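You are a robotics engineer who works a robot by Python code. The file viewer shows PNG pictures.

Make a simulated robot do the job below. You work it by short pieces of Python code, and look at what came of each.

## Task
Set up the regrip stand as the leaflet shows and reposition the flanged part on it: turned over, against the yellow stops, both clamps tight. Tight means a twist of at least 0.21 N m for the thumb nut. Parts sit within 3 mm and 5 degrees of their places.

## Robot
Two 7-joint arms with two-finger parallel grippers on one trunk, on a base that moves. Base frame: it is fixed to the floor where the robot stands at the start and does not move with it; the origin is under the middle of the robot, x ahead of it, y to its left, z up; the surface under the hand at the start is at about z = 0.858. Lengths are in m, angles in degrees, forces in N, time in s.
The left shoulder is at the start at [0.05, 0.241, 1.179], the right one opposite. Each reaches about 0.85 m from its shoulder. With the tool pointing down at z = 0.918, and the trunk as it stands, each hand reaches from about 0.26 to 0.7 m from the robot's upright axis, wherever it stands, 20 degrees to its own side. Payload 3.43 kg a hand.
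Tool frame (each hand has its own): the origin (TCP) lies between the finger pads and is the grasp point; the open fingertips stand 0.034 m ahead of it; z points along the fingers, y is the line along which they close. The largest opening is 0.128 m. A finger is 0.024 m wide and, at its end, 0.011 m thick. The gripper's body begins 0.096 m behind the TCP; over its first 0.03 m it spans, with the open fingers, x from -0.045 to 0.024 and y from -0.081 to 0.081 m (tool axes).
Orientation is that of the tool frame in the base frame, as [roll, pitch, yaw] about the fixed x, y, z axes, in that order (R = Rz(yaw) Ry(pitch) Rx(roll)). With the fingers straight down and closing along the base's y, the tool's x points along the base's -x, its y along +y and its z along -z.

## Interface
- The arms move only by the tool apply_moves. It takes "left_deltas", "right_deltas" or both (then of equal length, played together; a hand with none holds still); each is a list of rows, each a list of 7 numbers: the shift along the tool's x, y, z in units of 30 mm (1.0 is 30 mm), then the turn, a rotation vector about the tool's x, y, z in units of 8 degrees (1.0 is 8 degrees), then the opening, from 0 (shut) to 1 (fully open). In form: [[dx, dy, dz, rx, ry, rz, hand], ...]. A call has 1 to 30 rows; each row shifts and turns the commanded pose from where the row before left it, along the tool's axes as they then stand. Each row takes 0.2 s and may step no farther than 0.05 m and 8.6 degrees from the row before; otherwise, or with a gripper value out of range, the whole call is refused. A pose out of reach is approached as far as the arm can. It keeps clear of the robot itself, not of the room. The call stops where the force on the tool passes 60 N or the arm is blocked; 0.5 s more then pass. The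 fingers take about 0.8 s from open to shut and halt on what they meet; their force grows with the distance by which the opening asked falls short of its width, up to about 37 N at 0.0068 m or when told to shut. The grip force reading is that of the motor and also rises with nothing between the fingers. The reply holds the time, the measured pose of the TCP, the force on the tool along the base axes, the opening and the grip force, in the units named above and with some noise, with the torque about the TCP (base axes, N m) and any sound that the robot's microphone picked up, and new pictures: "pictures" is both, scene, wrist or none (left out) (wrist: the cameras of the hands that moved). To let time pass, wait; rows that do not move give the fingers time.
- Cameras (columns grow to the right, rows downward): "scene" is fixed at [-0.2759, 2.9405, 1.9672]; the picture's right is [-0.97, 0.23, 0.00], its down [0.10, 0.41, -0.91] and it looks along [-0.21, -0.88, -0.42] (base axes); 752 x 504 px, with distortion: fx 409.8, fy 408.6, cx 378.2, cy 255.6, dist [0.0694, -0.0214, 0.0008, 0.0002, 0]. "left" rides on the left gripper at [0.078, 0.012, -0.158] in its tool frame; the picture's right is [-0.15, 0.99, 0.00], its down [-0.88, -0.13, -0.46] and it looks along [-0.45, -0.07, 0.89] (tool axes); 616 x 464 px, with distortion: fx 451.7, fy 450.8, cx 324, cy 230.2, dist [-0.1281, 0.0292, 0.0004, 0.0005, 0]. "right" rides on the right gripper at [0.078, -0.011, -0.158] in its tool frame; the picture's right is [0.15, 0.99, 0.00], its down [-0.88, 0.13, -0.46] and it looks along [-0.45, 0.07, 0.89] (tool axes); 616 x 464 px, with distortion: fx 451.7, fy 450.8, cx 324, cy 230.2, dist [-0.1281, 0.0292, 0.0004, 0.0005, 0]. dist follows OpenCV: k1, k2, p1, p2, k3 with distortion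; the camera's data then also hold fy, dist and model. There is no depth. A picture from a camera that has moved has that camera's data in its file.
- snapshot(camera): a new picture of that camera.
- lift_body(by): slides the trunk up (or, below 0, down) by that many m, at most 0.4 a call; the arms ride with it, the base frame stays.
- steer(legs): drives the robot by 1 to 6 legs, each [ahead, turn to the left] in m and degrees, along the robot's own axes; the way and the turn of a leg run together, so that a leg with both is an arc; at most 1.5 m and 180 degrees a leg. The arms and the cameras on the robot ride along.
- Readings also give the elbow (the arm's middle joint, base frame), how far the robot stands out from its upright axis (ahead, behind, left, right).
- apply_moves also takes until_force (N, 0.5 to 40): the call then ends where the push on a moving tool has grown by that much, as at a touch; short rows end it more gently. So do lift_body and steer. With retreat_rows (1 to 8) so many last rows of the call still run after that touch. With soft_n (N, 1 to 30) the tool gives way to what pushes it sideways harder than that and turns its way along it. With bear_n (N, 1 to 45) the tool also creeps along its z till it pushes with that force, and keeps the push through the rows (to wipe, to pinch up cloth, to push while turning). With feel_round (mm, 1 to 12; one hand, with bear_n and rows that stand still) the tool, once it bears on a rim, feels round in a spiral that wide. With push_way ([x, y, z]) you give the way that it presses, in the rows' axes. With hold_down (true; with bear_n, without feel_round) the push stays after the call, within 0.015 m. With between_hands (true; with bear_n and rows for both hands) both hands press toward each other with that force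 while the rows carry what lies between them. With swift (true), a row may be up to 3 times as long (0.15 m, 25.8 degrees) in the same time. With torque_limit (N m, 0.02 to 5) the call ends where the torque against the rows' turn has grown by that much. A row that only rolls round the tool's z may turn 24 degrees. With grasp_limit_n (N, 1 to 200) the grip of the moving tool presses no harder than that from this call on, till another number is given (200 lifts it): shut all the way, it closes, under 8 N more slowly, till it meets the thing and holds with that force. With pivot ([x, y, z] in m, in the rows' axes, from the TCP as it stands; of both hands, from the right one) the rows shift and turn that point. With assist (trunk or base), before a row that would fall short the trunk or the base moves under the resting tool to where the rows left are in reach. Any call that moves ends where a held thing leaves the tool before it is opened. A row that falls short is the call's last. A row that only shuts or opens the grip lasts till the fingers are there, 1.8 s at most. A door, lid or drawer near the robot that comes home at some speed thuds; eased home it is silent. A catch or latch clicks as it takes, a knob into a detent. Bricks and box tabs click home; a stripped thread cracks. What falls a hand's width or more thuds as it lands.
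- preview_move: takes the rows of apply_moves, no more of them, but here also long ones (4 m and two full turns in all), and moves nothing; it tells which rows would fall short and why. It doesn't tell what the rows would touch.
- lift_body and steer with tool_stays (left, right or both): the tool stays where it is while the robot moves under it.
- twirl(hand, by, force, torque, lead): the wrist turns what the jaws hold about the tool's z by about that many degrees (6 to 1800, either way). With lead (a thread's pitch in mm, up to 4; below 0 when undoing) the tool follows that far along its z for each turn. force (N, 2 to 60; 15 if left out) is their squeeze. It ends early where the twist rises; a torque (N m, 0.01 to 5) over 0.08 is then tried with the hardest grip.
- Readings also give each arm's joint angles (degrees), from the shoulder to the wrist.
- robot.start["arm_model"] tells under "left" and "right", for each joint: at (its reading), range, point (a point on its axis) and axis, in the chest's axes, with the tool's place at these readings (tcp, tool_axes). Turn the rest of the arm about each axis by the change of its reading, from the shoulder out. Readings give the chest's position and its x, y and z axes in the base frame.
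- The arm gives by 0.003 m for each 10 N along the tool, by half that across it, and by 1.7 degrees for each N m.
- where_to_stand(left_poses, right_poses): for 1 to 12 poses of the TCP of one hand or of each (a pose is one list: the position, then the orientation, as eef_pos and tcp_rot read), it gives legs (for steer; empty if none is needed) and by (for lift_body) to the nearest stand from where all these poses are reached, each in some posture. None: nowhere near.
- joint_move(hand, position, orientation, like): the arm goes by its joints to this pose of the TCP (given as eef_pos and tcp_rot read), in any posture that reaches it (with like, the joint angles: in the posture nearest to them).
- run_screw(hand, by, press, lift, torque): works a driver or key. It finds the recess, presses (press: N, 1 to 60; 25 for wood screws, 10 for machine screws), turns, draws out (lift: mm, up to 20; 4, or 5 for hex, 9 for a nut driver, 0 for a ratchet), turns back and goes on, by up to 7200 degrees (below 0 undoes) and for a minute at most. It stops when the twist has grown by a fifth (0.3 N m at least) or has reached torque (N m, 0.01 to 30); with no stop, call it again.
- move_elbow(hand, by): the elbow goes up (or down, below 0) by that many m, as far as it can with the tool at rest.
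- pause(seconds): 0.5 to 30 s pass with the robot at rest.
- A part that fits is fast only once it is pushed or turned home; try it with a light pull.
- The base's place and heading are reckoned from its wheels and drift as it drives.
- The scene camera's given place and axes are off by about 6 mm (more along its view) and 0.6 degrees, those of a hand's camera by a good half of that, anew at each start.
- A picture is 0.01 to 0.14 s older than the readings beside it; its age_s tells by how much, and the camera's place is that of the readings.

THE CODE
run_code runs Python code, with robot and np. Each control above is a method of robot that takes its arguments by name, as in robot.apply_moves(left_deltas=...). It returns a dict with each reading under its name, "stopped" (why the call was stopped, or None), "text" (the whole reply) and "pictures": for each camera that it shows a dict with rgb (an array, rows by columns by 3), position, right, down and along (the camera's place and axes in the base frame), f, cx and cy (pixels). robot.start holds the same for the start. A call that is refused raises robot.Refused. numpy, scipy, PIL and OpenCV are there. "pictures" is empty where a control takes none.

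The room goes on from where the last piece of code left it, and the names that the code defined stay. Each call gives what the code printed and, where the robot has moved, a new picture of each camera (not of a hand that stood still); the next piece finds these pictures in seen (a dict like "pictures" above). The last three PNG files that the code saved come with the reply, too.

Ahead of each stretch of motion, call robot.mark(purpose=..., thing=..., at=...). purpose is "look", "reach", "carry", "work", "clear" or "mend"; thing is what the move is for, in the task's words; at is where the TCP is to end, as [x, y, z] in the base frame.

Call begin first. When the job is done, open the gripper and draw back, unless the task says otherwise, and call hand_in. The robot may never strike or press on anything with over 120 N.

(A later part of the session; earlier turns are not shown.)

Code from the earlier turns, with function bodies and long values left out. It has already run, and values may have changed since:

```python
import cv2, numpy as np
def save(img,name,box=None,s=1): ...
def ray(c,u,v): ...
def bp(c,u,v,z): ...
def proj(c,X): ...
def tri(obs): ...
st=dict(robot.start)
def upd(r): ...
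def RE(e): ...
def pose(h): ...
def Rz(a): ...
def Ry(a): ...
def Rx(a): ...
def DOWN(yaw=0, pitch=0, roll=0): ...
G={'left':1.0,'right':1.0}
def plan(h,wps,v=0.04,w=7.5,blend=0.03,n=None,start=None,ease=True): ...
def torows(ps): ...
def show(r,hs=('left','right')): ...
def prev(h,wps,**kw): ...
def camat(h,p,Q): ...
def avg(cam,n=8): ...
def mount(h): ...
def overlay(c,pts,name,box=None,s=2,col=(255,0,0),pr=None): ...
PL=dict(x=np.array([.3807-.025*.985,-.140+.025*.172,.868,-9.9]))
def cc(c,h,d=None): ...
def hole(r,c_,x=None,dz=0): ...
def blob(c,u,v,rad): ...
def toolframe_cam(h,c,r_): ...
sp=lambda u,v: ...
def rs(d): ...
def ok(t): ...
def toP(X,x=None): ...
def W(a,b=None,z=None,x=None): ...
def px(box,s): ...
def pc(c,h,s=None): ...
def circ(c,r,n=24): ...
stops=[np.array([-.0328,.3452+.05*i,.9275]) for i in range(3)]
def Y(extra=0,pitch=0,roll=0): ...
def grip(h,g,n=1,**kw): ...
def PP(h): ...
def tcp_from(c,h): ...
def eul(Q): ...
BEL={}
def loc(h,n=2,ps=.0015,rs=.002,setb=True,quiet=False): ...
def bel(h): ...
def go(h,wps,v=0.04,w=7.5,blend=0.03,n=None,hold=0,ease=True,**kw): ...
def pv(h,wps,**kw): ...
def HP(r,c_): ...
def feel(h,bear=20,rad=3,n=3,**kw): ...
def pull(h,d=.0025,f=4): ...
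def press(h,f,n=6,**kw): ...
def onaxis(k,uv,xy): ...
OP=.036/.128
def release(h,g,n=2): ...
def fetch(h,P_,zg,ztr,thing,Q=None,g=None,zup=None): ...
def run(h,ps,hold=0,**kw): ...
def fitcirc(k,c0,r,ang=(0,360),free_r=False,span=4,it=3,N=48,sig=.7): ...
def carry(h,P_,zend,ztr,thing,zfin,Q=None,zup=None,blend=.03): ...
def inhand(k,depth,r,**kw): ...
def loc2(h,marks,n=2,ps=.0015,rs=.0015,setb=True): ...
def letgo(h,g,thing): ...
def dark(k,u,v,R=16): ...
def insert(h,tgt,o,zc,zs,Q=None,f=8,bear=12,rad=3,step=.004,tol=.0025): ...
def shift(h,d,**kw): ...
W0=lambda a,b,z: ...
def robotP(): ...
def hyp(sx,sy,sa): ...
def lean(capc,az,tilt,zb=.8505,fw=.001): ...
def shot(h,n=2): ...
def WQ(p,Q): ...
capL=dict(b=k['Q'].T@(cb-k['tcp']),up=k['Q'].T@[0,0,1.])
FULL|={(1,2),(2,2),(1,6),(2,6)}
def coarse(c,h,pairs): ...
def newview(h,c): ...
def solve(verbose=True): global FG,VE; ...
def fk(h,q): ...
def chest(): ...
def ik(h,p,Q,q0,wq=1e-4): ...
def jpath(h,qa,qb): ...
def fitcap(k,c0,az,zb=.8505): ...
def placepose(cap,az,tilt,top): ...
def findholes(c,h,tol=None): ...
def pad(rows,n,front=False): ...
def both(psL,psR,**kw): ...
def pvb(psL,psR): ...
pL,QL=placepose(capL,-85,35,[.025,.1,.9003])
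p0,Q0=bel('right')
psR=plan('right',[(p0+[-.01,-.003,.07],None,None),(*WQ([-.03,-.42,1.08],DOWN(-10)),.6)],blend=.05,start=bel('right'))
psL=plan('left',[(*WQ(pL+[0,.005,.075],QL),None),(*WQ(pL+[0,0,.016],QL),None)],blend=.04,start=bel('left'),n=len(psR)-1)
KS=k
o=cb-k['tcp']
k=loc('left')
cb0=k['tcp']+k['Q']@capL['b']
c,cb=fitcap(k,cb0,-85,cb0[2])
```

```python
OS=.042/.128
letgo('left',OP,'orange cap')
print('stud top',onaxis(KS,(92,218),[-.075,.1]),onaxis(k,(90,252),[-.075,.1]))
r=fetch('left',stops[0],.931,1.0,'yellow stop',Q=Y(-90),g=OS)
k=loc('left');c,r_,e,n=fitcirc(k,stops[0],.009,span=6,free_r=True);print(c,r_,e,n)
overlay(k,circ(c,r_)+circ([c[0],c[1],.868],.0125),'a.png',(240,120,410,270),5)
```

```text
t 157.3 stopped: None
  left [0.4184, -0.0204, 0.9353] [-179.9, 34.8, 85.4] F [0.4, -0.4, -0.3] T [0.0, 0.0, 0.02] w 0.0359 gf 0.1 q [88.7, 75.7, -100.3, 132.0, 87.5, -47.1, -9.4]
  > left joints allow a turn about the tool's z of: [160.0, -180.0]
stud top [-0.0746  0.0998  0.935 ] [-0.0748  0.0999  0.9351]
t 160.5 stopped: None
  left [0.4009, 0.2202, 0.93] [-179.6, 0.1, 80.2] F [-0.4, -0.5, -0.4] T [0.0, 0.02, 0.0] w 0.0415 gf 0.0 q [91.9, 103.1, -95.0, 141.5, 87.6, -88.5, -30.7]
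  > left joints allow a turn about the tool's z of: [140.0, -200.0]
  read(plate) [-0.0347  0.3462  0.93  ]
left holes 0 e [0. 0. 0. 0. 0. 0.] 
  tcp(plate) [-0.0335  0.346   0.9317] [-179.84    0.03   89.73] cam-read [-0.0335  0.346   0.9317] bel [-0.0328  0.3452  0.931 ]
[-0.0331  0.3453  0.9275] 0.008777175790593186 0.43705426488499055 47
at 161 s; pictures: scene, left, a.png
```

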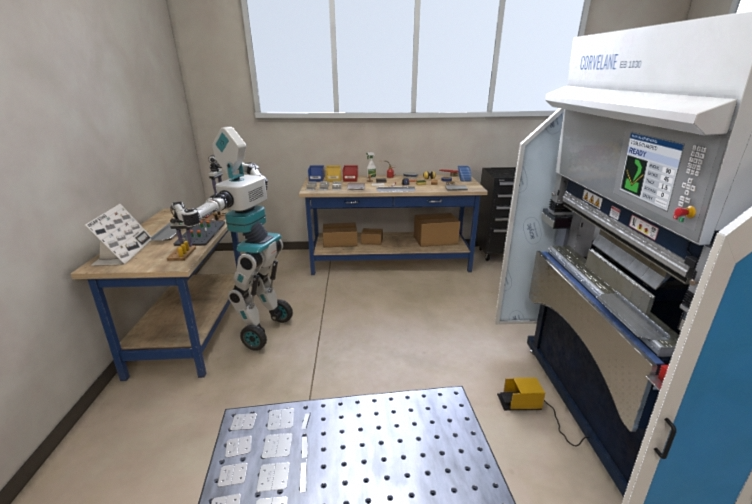

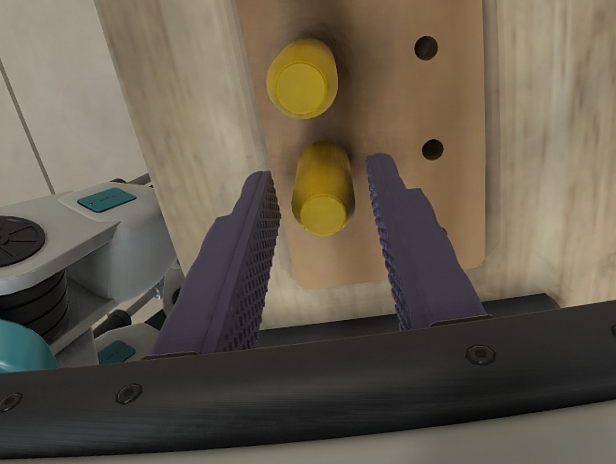

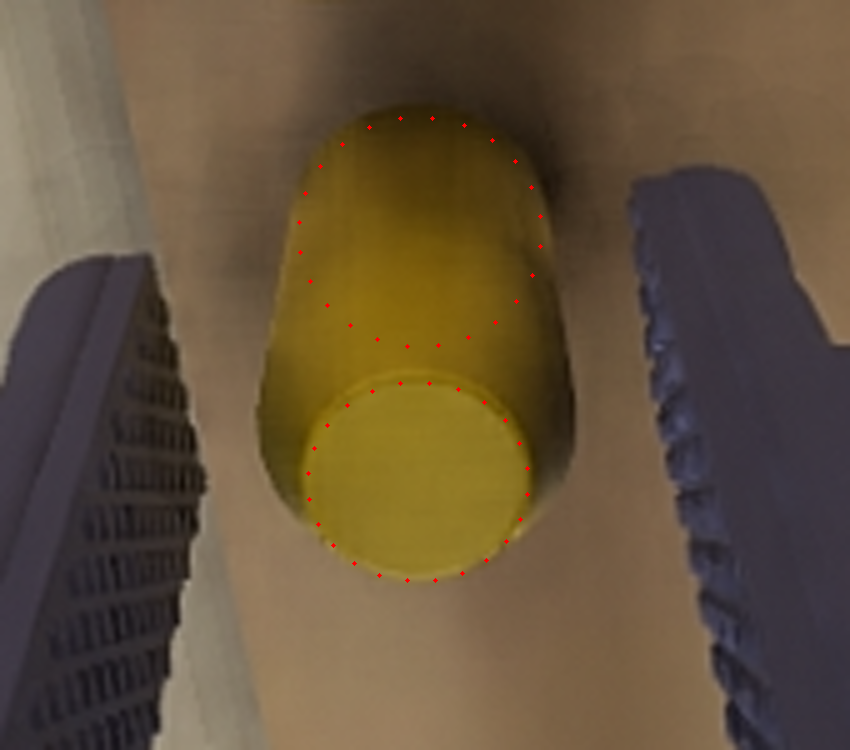

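```python
grip('left',0)
k=shot('left');zg=(k['tcp'][2]+PP('left')[2])/2;dep=zg-.868;print(zg)
h_=HP(3,7)
def stopcarry(h_,ztr=1.02):
    r=carry('left',h_,zg+.022,ztr,'yellow stop',zg,Q=Y(-90),blend=.04)
    k=loc('left');c,o=inhand(k,dep,.013,ang=(30,150),span=5)
    ct,ot=inhand(k,dep-.0595,.0092,ang=(-150,-30),span=4)
    overlay(k,circ(c,.013)+circ(ct,.0092),'a.png',(240,100,410,250),5);return k,c,o
print(pv('left',[(bel('left')[0]+[0,0,.09],None,None),(W(h_[0],h_[1],1.02),None,None),(W(h_[0],h_[1],.925),None,None)]))
k,c,o=stopcarry(h_)
```

```text
t 161.3 stopped: None
  left [0.4011, 0.2195, 0.9295] [-179.6, 0.1, 80.2] F [-0.5, -1.0, -1.1] T [0.0, -0.01, -0.01] w 0.0253 gf 36.6 q [91.8, 103.1, -95.1, 141.5, 87.4, -88.3, -30.7]
  > left joints allow a turn about the tool's z of: [140.0, -200.0]
0.9292404213387304
every row is in reach
t 165.8 stopped: None
  left [0.427, -0.2883, 0.951] [-179.8, -0.1, 80.1] F [0.4, 0.1, -0.2] T [0.0, 0.04, -0.03] w 0.0253 gf 36.6 q [92.2, -3.6, -93.2, 56.1, 93.8, -88.5, -9.6]
  > left joints allow a turn about the tool's z of: [160.0, -180.0]
  read(plate) [ 0.0776 -0.1504  0.951 ]
left holes 6 e [ 0.0013  0.0012  0.0009 -0.0005  0.0008 -0.0005] 
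  tcp(plate) [ 0.0789 -0.1511  0.9507] [-179.97   -0.07   89.84] cam-read [ 0.0777 -0.1493  0.951 ] bel [ 0.075  -0.15    0.9512]
held centre [ 0.079  -0.1503  0.8895] r 0.013 err 0.01 48 offset from tcp [ 0.0001  0.0008 -0.0612]
held centre [ 0.0788 -0.1505  0.949 ] r 0.0092 err 0.11 48 offset from tcp [-0.0001  0.0007 -0.0017]
at 166 s; pictures: scene, left, a.png
```

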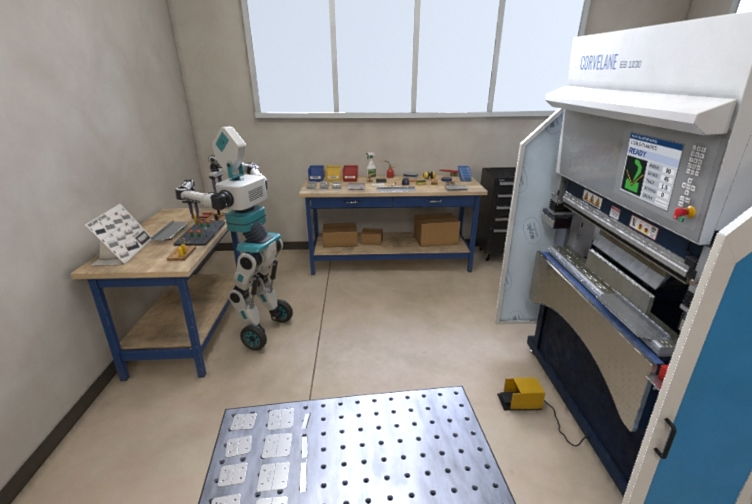

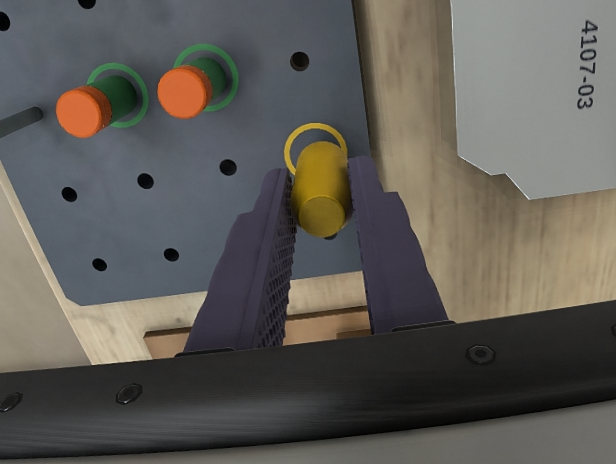

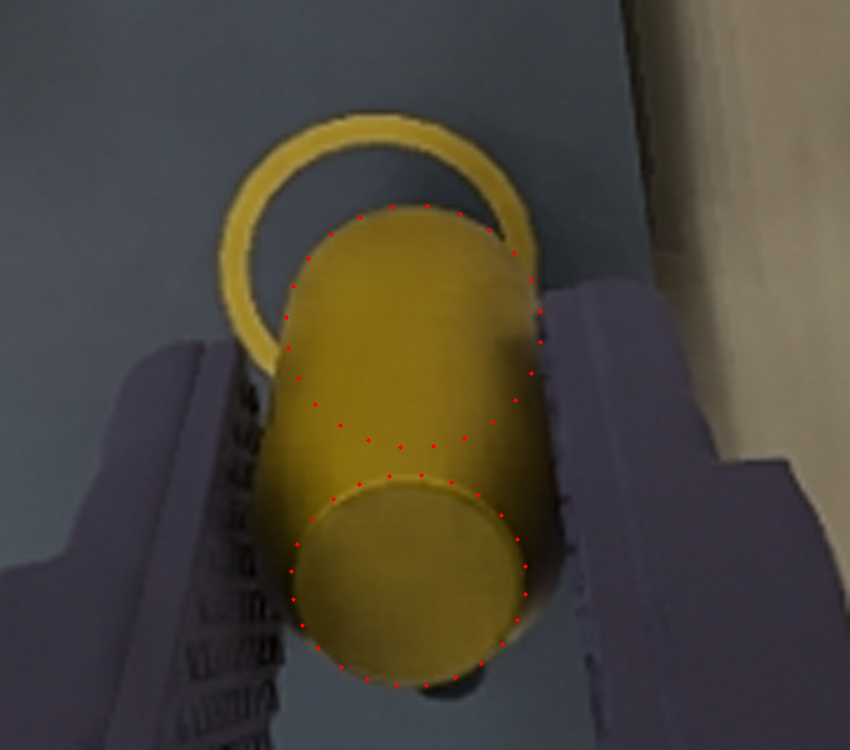

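```python
def stopseat(h_,o):
    r=insert('left',h_,o,zg+.0145,zg)
    k=loc('left');c,o2=inhand(k,k['tcp'][2]-.868,.013,ang=(30,150),span=5);ct,ot=inhand(k,k['tcp'][2]-.9275,.0092,ang=(-150,-30),span=4);return k
k=stopseat(h_,o)
```

```text
t 168.2 stopped: stopped in row 8 (left hand): the force on the tool changed by as much as was asked; the commanded pose now lies on the row's line, as far along as the tool got
  left [0.4217, -0.2872, 0.93] [-179.8, 0.0, 80.1] F [1.3, -0.4, 0.0] T [0.0, -0.06, -0.03] w 0.0253 gf 36.9 q [90.1, -3.3, -94.4, 57.4, 92.5, -86.3, -8.6]
  > left joints allow a turn about the tool's z of: [160.0, -180.0]
  > stopped in row 8 (left hand): the force on the tool changed by as much as was asked; the commanded pose now lies on the row's line, as far along as the tool got
  read(plate) [ 0.0722 -0.1502  0.93  ]
left holes 7 e [ 0.0001  0.0008  0.0012 -0.0003  0.0001  0.0006] 
  tcp(plate) [ 0.0748 -0.1501  0.93  ] [179.99   0.04  89.84] cam-read [ 0.0748 -0.1488  0.9307] bel None
held centre [ 0.075  -0.1485  0.868 ] r 0.013 err 0.31 48 offset from tcp [ 0.0002  0.0016 -0.062 ]
held centre [ 0.0747 -0.1499  0.9275] r 0.0092 err 0.13 47 offset from tcp [-0.0001  0.0002 -0.0025]
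at 168 s; pictures: scene, left
```

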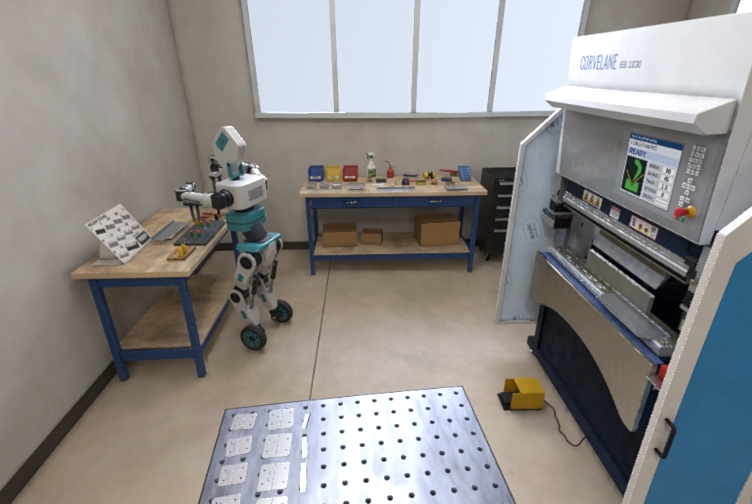

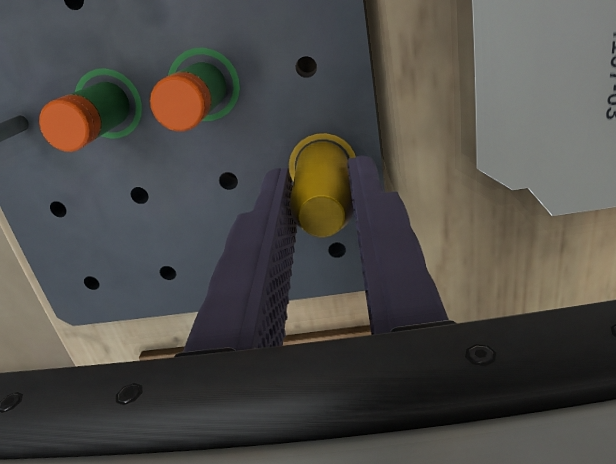

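```python
FULL.add((3,7))
letgo('left',OS,'yellow stop')
r=fetch('left',stops[1],.931,.995,'yellow stop',Q=Y(-90),g=OS)
k=shot('left');c,r_,e,n=fitcirc(k,stops[1],.0092,ang=(-150,-30),span=6);print('stop rel tcp',c-k['tcp'],e)
assert abs((c-k['tcp'])[0])<.004 and abs((c-k['tcp'])[1])<.005
grip('left',0)
k=shot('left');zg=(k['tcp'][2]+PP('left')[2])/2;dep=zg-.868;print(zg)
h_=HP(3,1)
k,c,o=stopcarry(h_,1.0)
```

```text
t 168.7 stopped: None
  left [0.4214, -0.2858, 0.9294] [-179.8, 0.0, 80.1] F [-1.0, 0.0, 0.2] T [0.0, -0.01, 0.0] w 0.0423 gf 0.0 q [90.1, -3.2, -94.4, 57.7, 92.5, -86.3, -8.3]
  > left joints allow a turn about the tool's z of: [160.0, -180.0]
t 173.2 stopped: None
  left [0.405, 0.2682, 0.929] [-180.0, 0.1, 80.5] F [-1.1, -0.2, -0.1] T [0.01, 0.03, -0.01] w 0.0423 gf 0.1 q [96.2, 113.7, -98.1, 139.3, 86.6, -90.2, -43.0]
  > left joints allow a turn about the tool's z of: [130.0, -210.0]
  read(plate) [-0.0388  0.3942  0.929 ]
stop rel tcp [ 0.0056  0.0013 -0.0027] 0.30816925116675675
Traceback (most recent call last):
  File "code67", line 6, in <module>
    assert abs((c-k['tcp'])[0])<.004 and abs((c-k['tcp'])[1])<.005
           ^^^^^^^^^^^^^^^^^^^^^^^^^^^^^^^^^^^^^^^^^^^^^^^^^^^^^^^
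AssertionError
at 173 s; pictures: scene, left
```

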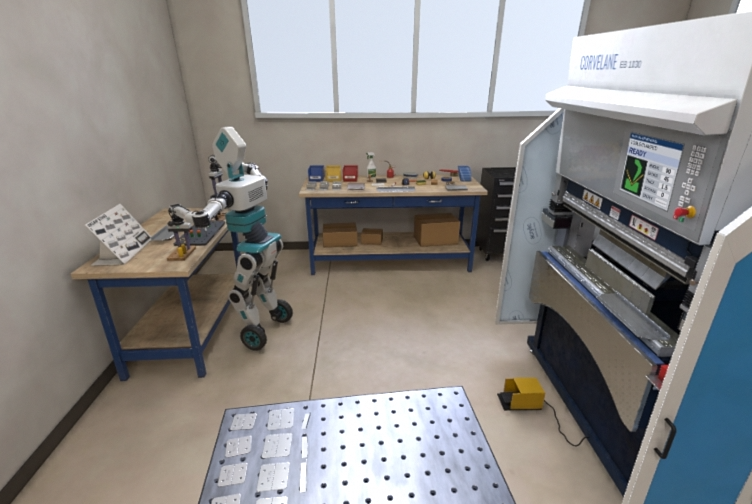

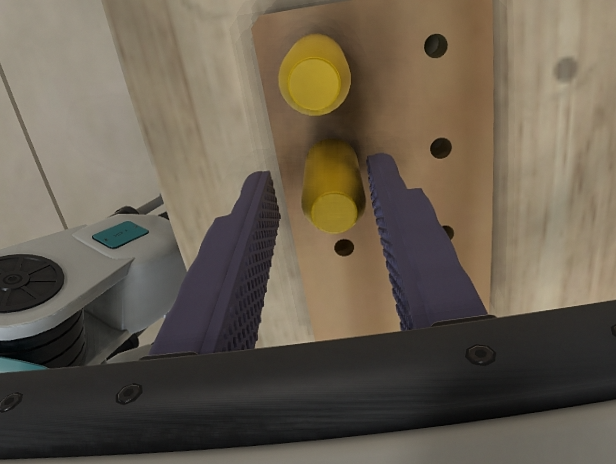

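```python
d=c-k['tcp'];r=shift('left',[d[0],d[1],0],n=1,ease=False)
grip('left',0)
k=shot('left');zg=(k['tcp'][2]+PP('left')[2])/2;dep=zg-.868;print(zg)
BEL['left']=(W((k['tcp']+PP('left'))/2),bel('left')[1])
h_=HP(3,1)
k,c,o=stopcarry(h_,1.0)
```

```text
t 173.7 stopped: None
  left [0.4104, 0.2701, 0.9286] [-180.0, 0.2, 80.4] F [0.0, -0.7, -0.5] T [-0.02, 0.02, 0.0] w 0.0423 gf 0.2 q [96.1, 113.1, -98.0, 138.2, 86.7, -90.0, -43.6]
  > left joints allow a turn about the tool's z of: [120.0, -210.0]
  read(plate) [-0.0339  0.397   0.9286]
t 174.9 stopped: None
  left [0.4102, 0.2701, 0.9287] [179.9, 0.2, 80.4] F [0.8, 0.2, -0.4] T [-0.02, 0.0, -0.01] w 0.025 gf 37.4 q [96.1, 113.1, -98.0, 138.2, 86.7, -90.0, -43.6]
  > left joints allow a turn about the tool's z of: [120.0, -210.0]
0.9296182378897284
t 178.1 stopped: None
  left [0.4789, 0.0064, 0.9532] [-180.0, 0.2, 80.4] F [1.0, -0.4, 0.2] T [-0.02, 0.02, 0.0] w 0.025 gf 37.7 q [91.5, 54.1, -90.9, 113.1, 90.9, -89.7, -9.8]
  > left joints allow a turn about the tool's z of: [160.0, -180.0]
  read(plate) [0.0786 0.1488 0.9532]
left holes 9 e [ 0.0009  0.0017  0.0006 -0.0001  0.0006 -0.0015] 
  tcp(plate) [0.0789 0.1492 0.953 ] [179.86   0.11  90.2 ] cam-read [0.0782 0.1512 0.9527] bel [0.075  0.15   0.9516]
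held centre [0.0789 0.1492 0.8914] r 0.013 err 0.11 48 offset from tcp [ 0.     -0.0001 -0.0616]
held centre [0.0789 0.1489 0.9509] r 0.0092 err 0.13 47 offset from tcp [-0.     -0.0003 -0.0021]
at 178 s; pictures: scene, left, a.png
```

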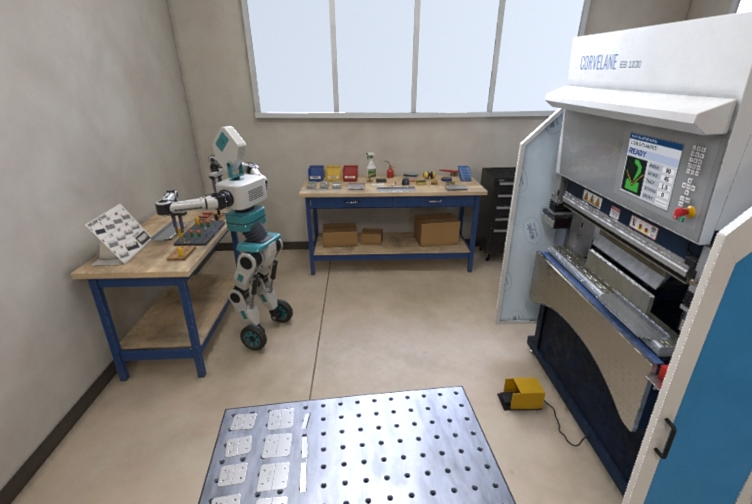

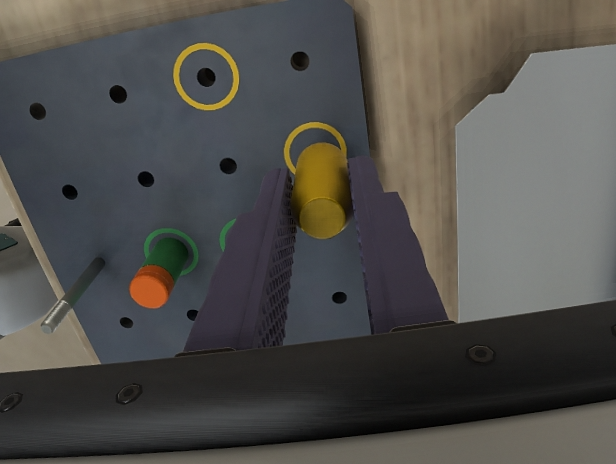

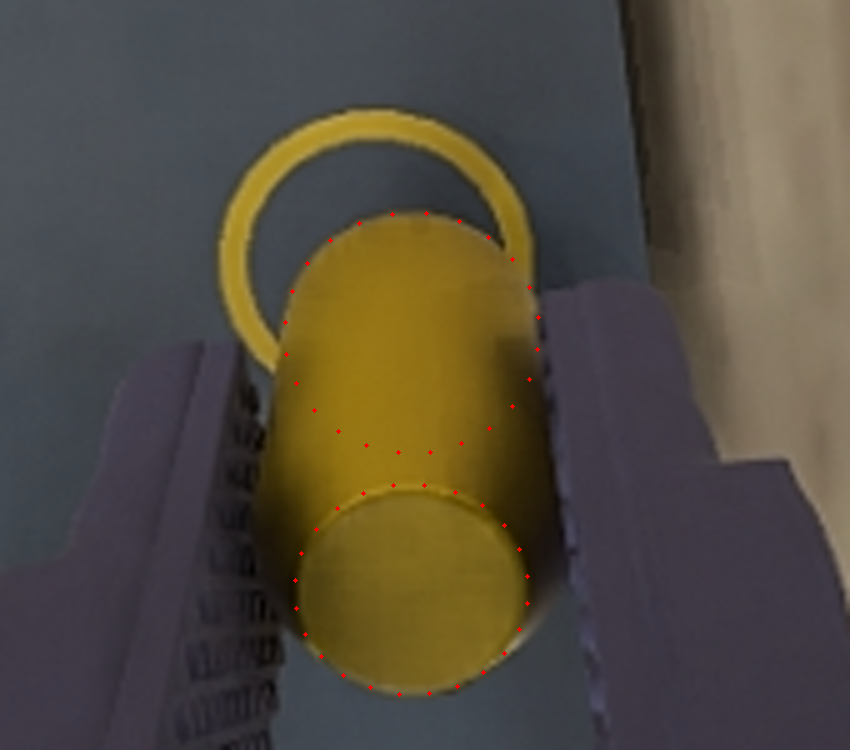

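```python
k=stopseat(h_,o)
assert abs(k['tcp'][2]-zg)<.002
FULL.add((3,1))
letgo('left',OS,'yellow stop')
r=fetch('left',stops[2]+[.0045,0,0],.931,.995,'yellow stop',Q=Y(-90),g=OS)
k=shot('left');c,r_,e,n=fitcirc(k,stops[2],.0092,ang=(-150,-30),span=6);print('stop rel tcp',c-k['tcp'],e)
```

```text
t 180.5 stopped: stopped in row 8 (left hand): the force on the tool changed by as much as was asked; the commanded pose now lies on the row's line, as far along as the tool got
  left [0.4747, 0.0076, 0.9293] [179.8, -0.3, 80.5] F [0.8, 1.6, 0.2] T [0.07, 0.02, 0.01] w 0.025 gf 36.7 q [88.8, 54.1, -92.0, 114.0, 88.0, -87.7, -9.0]
  > left joints allow a turn about the tool's z of: [160.0, -180.0]
  > stopped in row 8 (left hand): the force on the tool changed by as much as was asked; the commanded pose now lies on the row's line, as far along as the tool got
  read(plate) [0.0742 0.1493 0.9293]
left holes 9 e [-0.0001  0.0014  0.0012 -0.0002  0.0001 -0.0003] 
  tcp(plate) [0.0749 0.1498 0.9303] [179.74  -0.3   90.15] cam-read [0.0752 0.1516 0.9306] bel None
held centre [0.0751 0.1514 0.868 ] r 0.013 err 0.3 48 offset from tcp [ 0.0002  0.0016 -0.0623]
held centre [0.0749 0.1491 0.9275] r 0.0092 err 0.12 48 offset from tcp [ 0.     -0.0007 -0.0028]
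t 181.0 stopped: None
  left [0.4746, 0.0059, 0.9297] [179.8, -0.3, 80.5] F [-0.4, 0.0, 0.4] T [-0.03, -0.02, -0.02] w 0.0425 gf 0.0 q [88.8, 53.9, -92.0, 113.9, 88.0, -87.7, -8.8]
  > left joints allow a turn about the tool's z of: [160.0, -180.0]
t 184.4 stopped: None
  left [0.422, 0.3167, 0.9291] [-180.0, 0.3, 80.2] F [0.1, 0.5, -0.2] T [0.0, 0.01, 0.01] w 0.0425 gf 0.1 q [92.9, 119.3, -95.9, 132.5, 86.9, -88.3, -55.6]
  > left joints allow a turn about the tool's z of: [110.0, -220.0]
  read(plate) [-0.0304  0.4449  0.9291]
stop rel tcp [-0.0029  0.0006 -0.0011] 0.15962528292590913
at 184 s; pictures: scene, left
```

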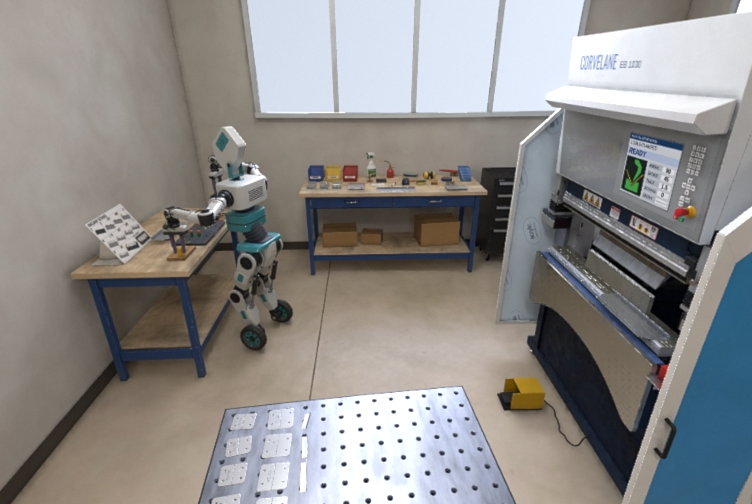

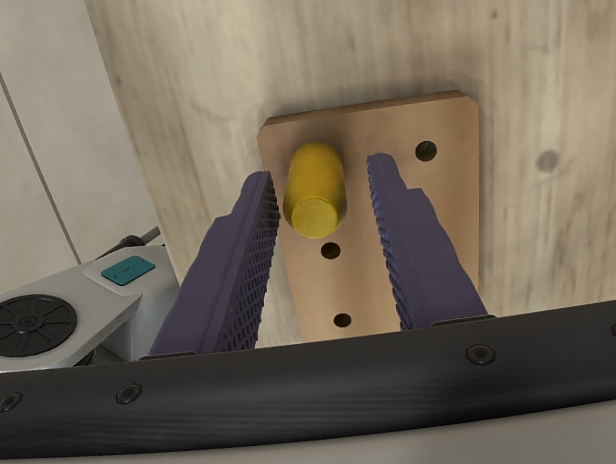

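```python
d=c-k['tcp'];p0,Q0=bel('left');p1=p0+Rz(PL['x'][3])@[d[0],d[1],0]
r=run('left',[(p0,Q0,OS),(p1,Q0,OS),(p1,Q0,0)])
k=shot('left');zg=(k['tcp'][2]+PP('left')[2])/2;dep=zg-.868;print(zg)
BEL['left']=(W((k['tcp']+PP('left'))/2),bel('left')[1])
h_=HP(2,0)
k,c,o=stopcarry(h_-[.0015,0,0],.985)
```

```text
t 185.6 stopped: None
  left [0.418, 0.3174, 0.9305] [179.9, 0.3, 80.2] F [-0.3, -1.1, -0.4] T [0.01, 0.02, -0.03] w 0.0253 gf 37.1 q [92.8, 120.0, -95.6, 133.2, 87.0, -88.3, -55.7]
  > left joints allow a turn about the tool's z of: [110.0, -220.0]
  read(plate) [-0.0344  0.4449  0.9305]
0.9300619584011506
t 188.7 stopped: None
  left [0.4343, 0.0671, 0.9528] [-179.8, 0.4, 80.3] F [-0.5, -0.3, -0.8] T [-0.02, 0.0, 0.02] w 0.0253 gf 37.5 q [89.9, 66.6, -88.9, 128.2, 90.8, -90.5, -7.3]
  > left joints allow a turn about the tool's z of: [160.0, -180.0]
  read(plate) [0.0243 0.2011 0.9528]
left holes 4 e [-0.0012  0.0014  0.0005 -0.0007 -0.0004 -0.0006] 
  tcp(plate) [0.0252 0.2003 0.9528] [-179.9     0.21   90.11] cam-read [0.0267 0.2016 0.9525] bel [0.0235 0.2    0.9521]
held centre [0.0249 0.201  0.8907] r 0.013 err 0.12 47 offset from tcp [-0.0003  0.0007 -0.0621]
held centre [0.0251 0.2005 0.9502] r 0.0092 err 0.12 47 offset from tcp [-0.0001  0.0002 -0.0026]
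at 189 s; pictures: scene, left, a.png
```

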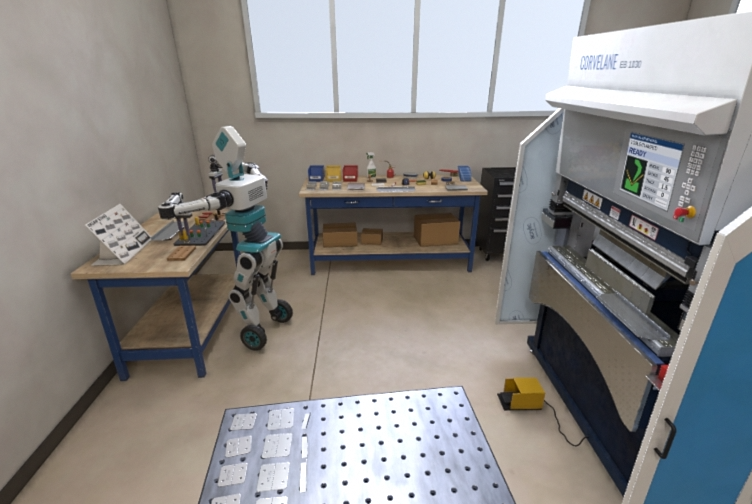

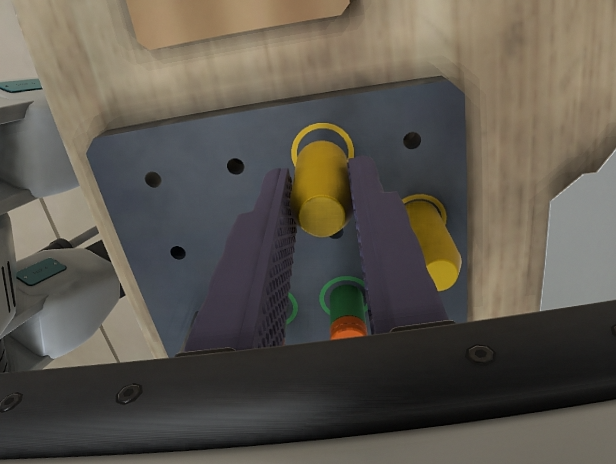

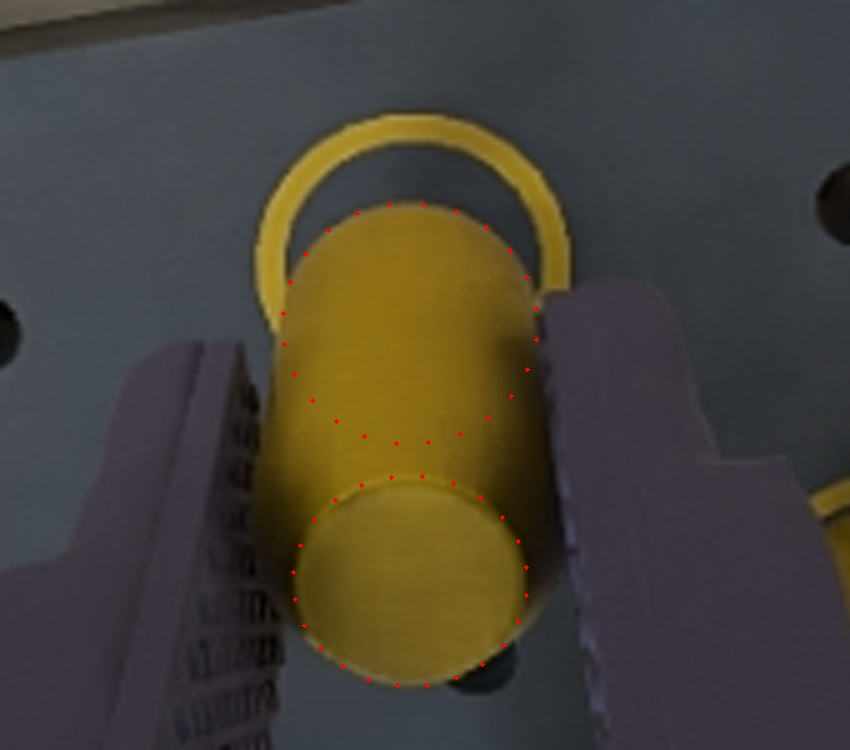

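```python
k=stopseat(h_,o);FULL.add((2,0))
rp=robotP();print(rp)
def RB(p,Q):
    x,y,a=st['robot x, y, heading'];return Rz(a)@np.array(p,float)+[x,y,0],Rz(a)@Q
def trace(h,poses,q=None):
    q=np.array(st[h+'_joint angles']) if q is None else q
    for p_,Q_ in poses:
        q,e=ik(h,p_,Q_,q);cp,cR=chest();print('   ',q.round(),round(e,4),'elbow',(cR@fk(h,q)[2][3]+cp).round(2))
    return q
gA=np.array([.2062,.015,.900])
for thA in(90,75):
  for az in(-90,-80):
    Lp=[WQ(gA+[0,0,.08],DOWN(-90)),WQ(gA,DOWN(-90)),WQ(gA+[-.02,0,.10],DOWN(-90)),RB([.48,.06,1.13],DOWN(az+8,thA*.55)),RB([.43,.0,1.19],DOWN(az,thA))]
    print('A',thA,az,pv('left',[(bel('left')[0]+[0,0,.07],None,None)]+[(*a,None) for a in Lp],v=.08,w=16)[:300])
    QB=DOWN(az,thA-180)
    Rp=[RB(np.array([.43,0,1.19])-QB[:,2]*.1,QB),RB([.43,0,1.19],QB),RB([.43,.02,1.15],DOWN(az+10,-45)),WQ([.0,0,1.02],DOWN(-90)),WQ([.007,0,.925],DOWN(-90))]
    print('B',thA,az,pv('right',[(*a,None) for a in Rp],v=.08,w=16)[:300])
```

```text
t 191.1 stopped: stopped in row 8 (left hand): the force on the tool changed by as much as was asked; the commanded pose now lies on the row's line, as far along as the tool got
  left [0.4338, 0.0654, 0.9282] [179.9, 0.2, 80.4] F [0.1, 1.3, -0.2] T [0.02, 0.0, 0.0] w 0.0253 gf 37.2 q [88.1, 66.3, -92.1, 128.2, 86.9, -87.2, -6.8]
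  > left joints allow a turn about the tool's z of: [160.0, -180.0]
  > stopped in row 8 (left hand): the force on the tool changed by as much as was asked; the commanded pose now lies on the row's line, as far along as the tool got
  read(plate) [0.0241 0.1993 0.9282]
left holes 4 e [ 0.0005  0.0002  0.0001 -0.0002  0.0003 -0.0002] 
  tcp(plate) [0.0251 0.1992 0.9295] [179.84   0.2   90.15] cam-read [0.0246 0.1996 0.9295] bel None
held centre [0.025  0.2014 0.868 ] r 0.013 err 0.37 48 offset from tcp [-0.0001  0.0022 -0.0615]
held centre [0.0251 0.1997 0.9275] r 0.0092 err 0.12 47 offset from tcp [-0.      0.0005 -0.002 ]
[ -0.3987   0.0781 -21.2899]
A 90 -90 every row is in reach
B 90 -90 every row is in reach
A 90 -80 every row is in reach
B 90 -80 every row is in reach
A 75 -90 every row is in reach
B 75 -90 every row is in reach
A 75 -80 every row is in reach
B 75 -80 every row is in reach
at 191 s; pictures: scene, left
```

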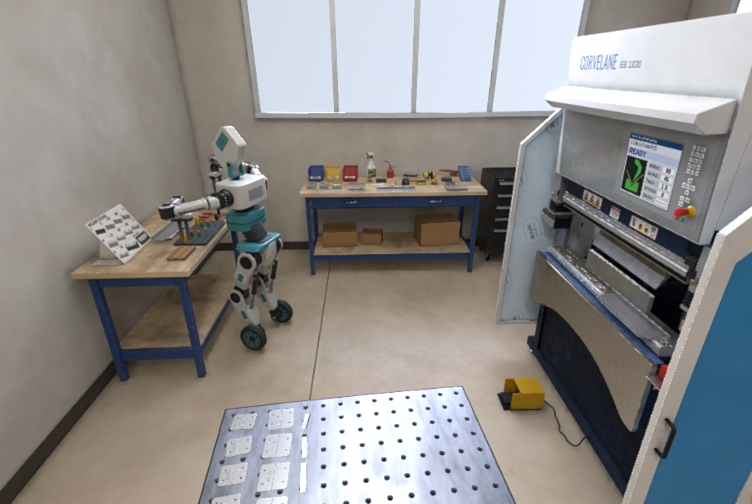

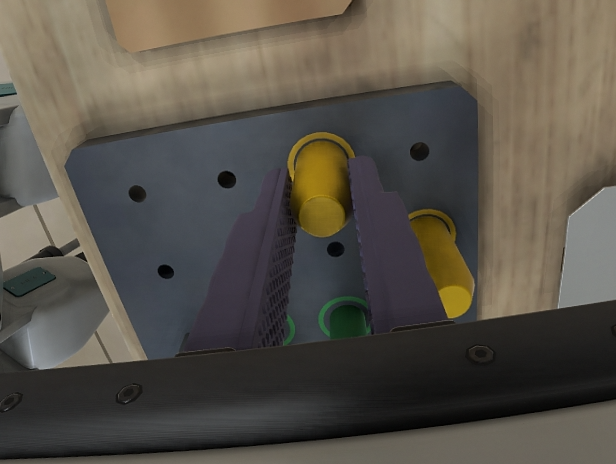

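```python
letgo('left',OS,'yellow stop')
p0,Q0=bel('left')
robot.mark(purpose='reach',thing='flanged part',at=W(gA).tolist())
r=go('left',[(p0+[0,0,.062],None,None),(W(gA[0]-.03,gA[1]+.03,1.0),Y(-90),.9),(W(gA[0],gA[1],.945),None,1.0)],blend=.04,hold=1)
k=loc('left',setb=False)
part=[[.1505,y,.880] for y in np.linspace(-.158,.158,14)]+[[.262,y,.8965] for y in np.linspace(-.19,.19,16)]+[[.1912,-.19,.88],[.1769,-.172,.88]]
overlay(k,part,'a.png',None,2)
```

```text
t 191.8 stopped: None
  left [0.4338, 0.0655, 0.9282] [179.9, 0.3, 80.4] F [-0.3, 0.2, 0.2] T [0.01, 0.0, 0.01] w 0.0422 gf 0.0 q [88.0, 66.3, -92.1, 128.2, 86.9, -87.1, -6.9]
  > left joints allow a turn about the tool's z of: [160.0, -180.0]
t 194.4 stopped: None
  left [0.5804, -0.1458, 0.9447] [-179.5, 0.0, 80.3] F [-0.4, 0.0, -0.8] T [-0.03, 0.0, -0.05] w 0.1258 gf 0.0 q [90.5, 20.9, -90.1, 61.2, 90.8, -90.6, -28.6]
  > left joints allow a turn about the tool's z of: [140.0, -200.0]
  read(plate) [0.2045 0.0162 0.9447]
left holes 5 e [-0.0002  0.002  -0.0001 -0.0003  0.0001 -0.0007] 
  tcp(plate) [0.206  0.0153 0.9454] [-179.51   -0.06   90.1 ] cam-read [0.2064 0.0171 0.9444] bel [0.2062 0.015  0.945 ]
at 194 s; pictures: scene, left, a.png
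```

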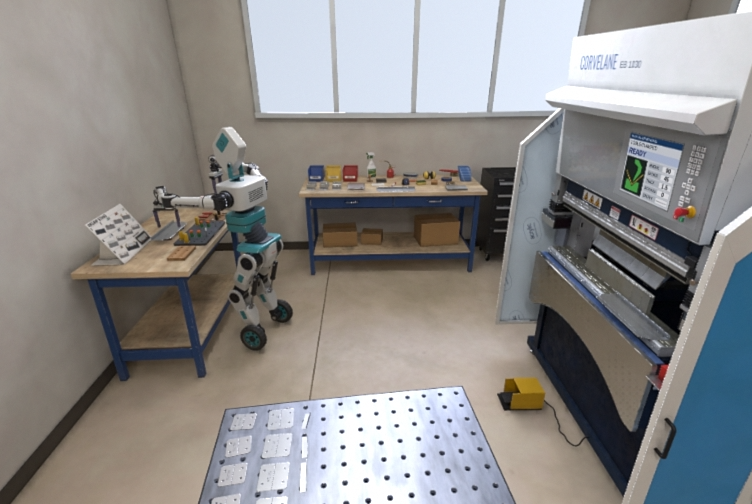

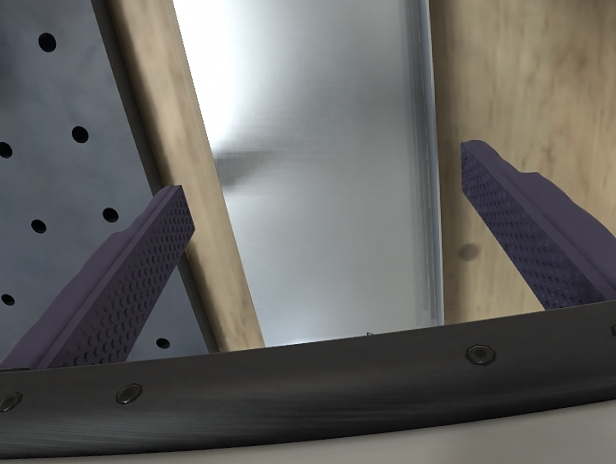

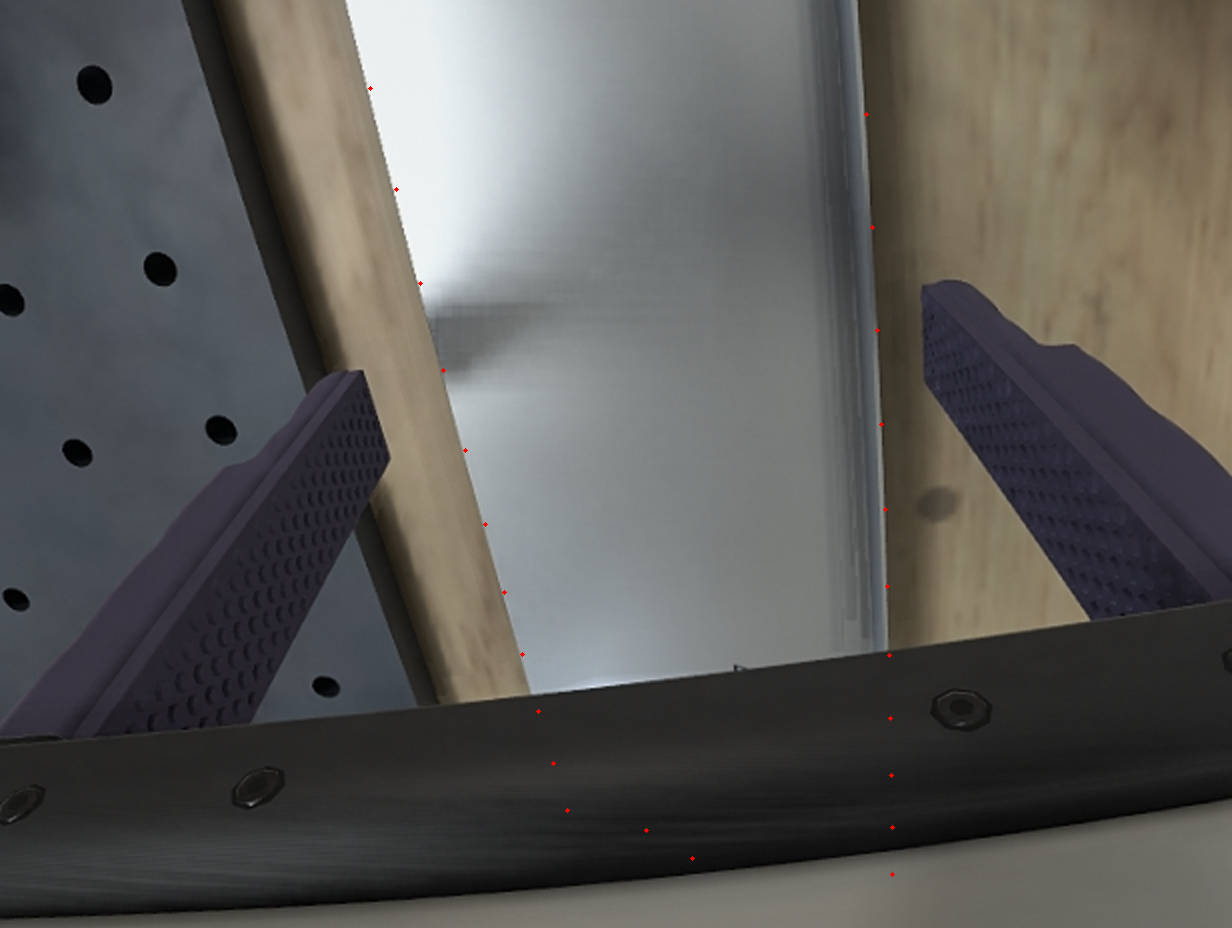

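```python
k=loc('left')
r=go('left',[(W(gA),Y(-90),None)],v=.018)
r=grip('left',0)
KP0=loc('left');F0=np.array(st['left_force'])
robot.mark(purpose='carry',thing='flanged part',at=RB([.43,0,1.19],np.eye(3))[0].tolist())
p0,Q0=bel('left')
r=go('left',[(p0+[0,0,.04],None,None)],v=.018,hold=2)
KP1=loc('left',setb=False)
inA=lambda X:KP0['Q'].T@(np.array(X)-KP0['tcp'])
partA=np.array([inA(X) for X in part])
overlay(KP1,KP1['tcp']+partA@KP1['Q'].T,'a.png',None,2)
```

```text
left holes 5 e [-0.0002  0.002  -0.0001 -0.0004  0.0001 -0.0007] 
  tcp(plate) [0.206  0.0153 0.9454] [-179.51   -0.06   90.1 ] cam-read [0.2064 0.0171 0.9444] bel [0.2062 0.015  0.945 ]
t 195.6 stopped: None
  left [0.5812, -0.1466, 0.8986] [180.0, 0.0, 80.3] F [-0.3, 0.4, 0.0] T [0.0, -0.05, -0.04] w 0.1258 gf 0.0 q [85.9, 20.7, -90.9, 60.7, 87.8, -86.1, -28.8]
  > left joints allow a turn about the tool's z of: [140.0, -200.0]
  read(plate) [0.2055 0.0155 0.8986]
t 196.6 stopped: None
  left [0.5813, -0.1467, 0.8984] [180.0, 0.0, 80.2] F [0.4, -0.1, -0.4] T [-0.08, -0.01, -0.03] w 0.1109 gf 37.1 q [85.9, 20.6, -90.8, 60.6, 87.8, -86.1, -28.9]
  > left joints allow a turn about the tool's z of: [140.0, -200.0]
left holes 2 e [0. 0. 0. 0. 0. 0.] 
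  tcp(plate) [0.2075 0.017  0.8983] [179.96  -0.1   90.  ] cam-read [0.2075 0.017  0.8983] bel [0.2062 0.015  0.9   ]
t 197.9 stopped: None
  left [0.5816, -0.1468, 0.9384] [179.8, 0.4, 80.2] F [-0.5, -0.4, -3.7] T [0.04, 0.03, -0.05] w 0.1109 gf 37.1 q [89.0, 21.3, -89.5, 62.1, 89.0, -89.3, -28.3]
  > left joints allow a turn about the tool's z of: [140.0, -200.0]
  read(plate) [0.2059 0.0154 0.9384]
left holes 5 e [ 0.0011  0.0002  0.0003  0.0002  0.0008 -0.0002] 
  tcp(plate) [0.208  0.0154 0.9384] [179.77   0.19  90.04] cam-read [0.2068 0.0159 0.9386] bel [0.2075 0.017  0.9383]
at 198 s; pictures: scene, left, a.png
```

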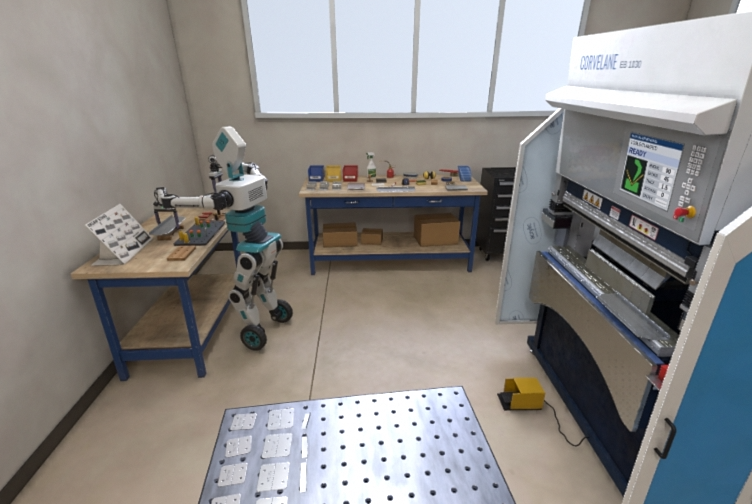

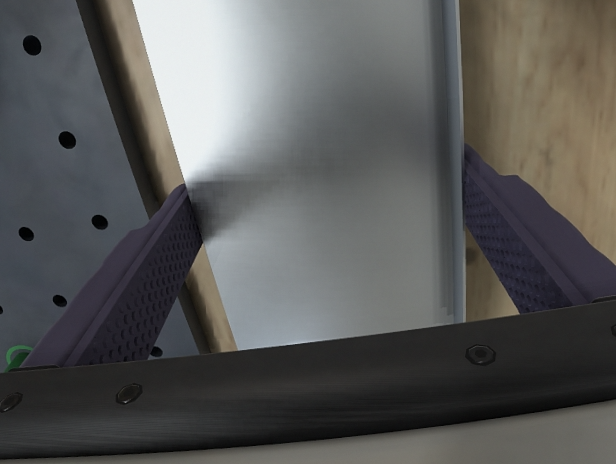

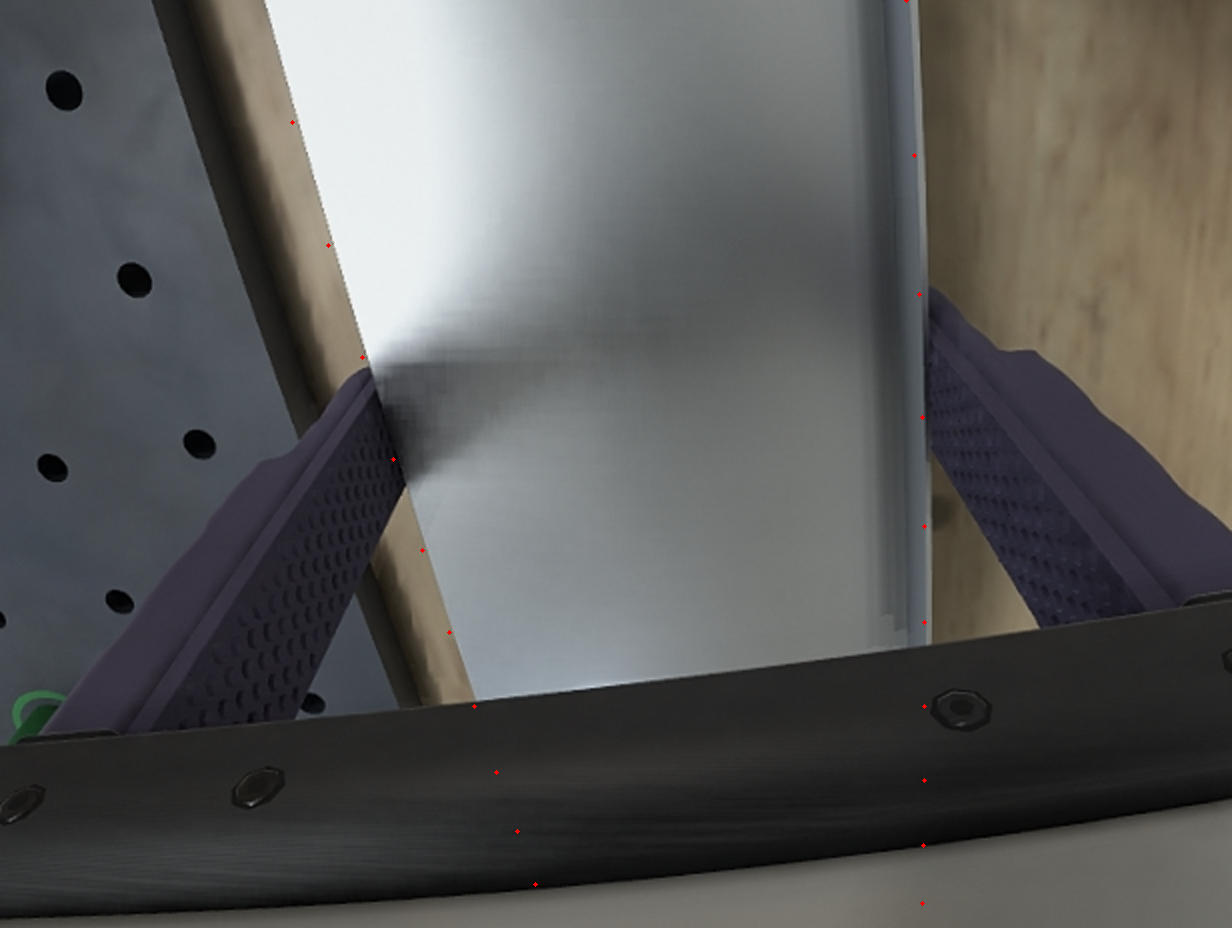

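```python
outline=[(-.0558,-.1585),(-.0558,.1585),(-.0293,.172),(-.016,.19),(.0558,.19),(.0558,-.19),(-.016,-.19),(-.0293,-.172)]
partA=np.array([[y-.0153,x,.019] for x,y in outline]+[[s*.19-.0153,.0558,.002] for s in(1,-1)])
dense=np.array([[y-.0153,x,.019] for x in(-.055,0,.055) for y in np.linspace(-.19,.19,20)])
pH,QH=RB([.43,.015,1.19],DOWN(-90,90))
FLIP=Ry(180)
def Bpose(pA,QA,back=0):return pA+QA@[-.030,0,.0335+back],QA@FLIP
p0,Q0=bel('left')
psL=plan('left',[(W(.17,.02,1.03),Y(-90,8),None),(*RB([.47,.055,1.15],DOWN(-82,48)),None),(pH,QH,None)],blend=.06,start=bel('left'),w=7,v=.035)
psR=plan('right',[(*Bpose(pH,QH,.085),1.0)],start=bel('right'),n=len(psL)-1)
print(len(psL),pvb(psL,psR))
for a,b in zip(psL,psR):
    X=a[0]+dense@a[1].T;hand=b[0]+np.array([[x,y,z] for x in(-.04,0,.1) for y in(-.08,0,.08) for z in(-.1,-.16)]+[[0,y,.034] for y in(-.07,.07)])@b[1].T
    print('minz %.3f  gap %.3f  maxx %.2f'%(X[:,2].min(),np.linalg.norm(X[:,None]-hand[None],axis=2).min(),max(toP(x)[0] for x in X)),end=' | ')
```

```text
18 every row is in reach
minz 0.919  gap 0.268  maxx 0.26 | minz 0.932  gap 0.250  maxx 0.26 | minz 0.955  gap 0.217  maxx 0.24 | minz 0.974  gap 0.187  maxx 0.23 | minz 0.984  gap 0.151  maxx 0.22 | minz 0.987  gap 0.114  maxx 0.21 | minz 0.989  gap 0.088  maxx 0.19 | minz 0.991  gap 0.081  maxx 0.18 | minz 0.996  gap 0.094  maxx 0.16 | minz 0.999  gap 0.102  maxx 0.15 | minz 0.997  gap 0.106  maxx 0.14 | minz 0.997  gap 0.108  maxx 0.13 | minz 0.998  gap 0.105  maxx 0.11 | minz 0.999  gap 0.097  maxx 0.10 | minz 1.002  gap 0.089  maxx 0.08 | minz 1.007  gap 0.079  maxx 0.07 | minz 1.012  gap 0.072  maxx 0.06 | minz 1.015  gap 0.067  maxx 0.05 |
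at 198 s; pictures: scene
```

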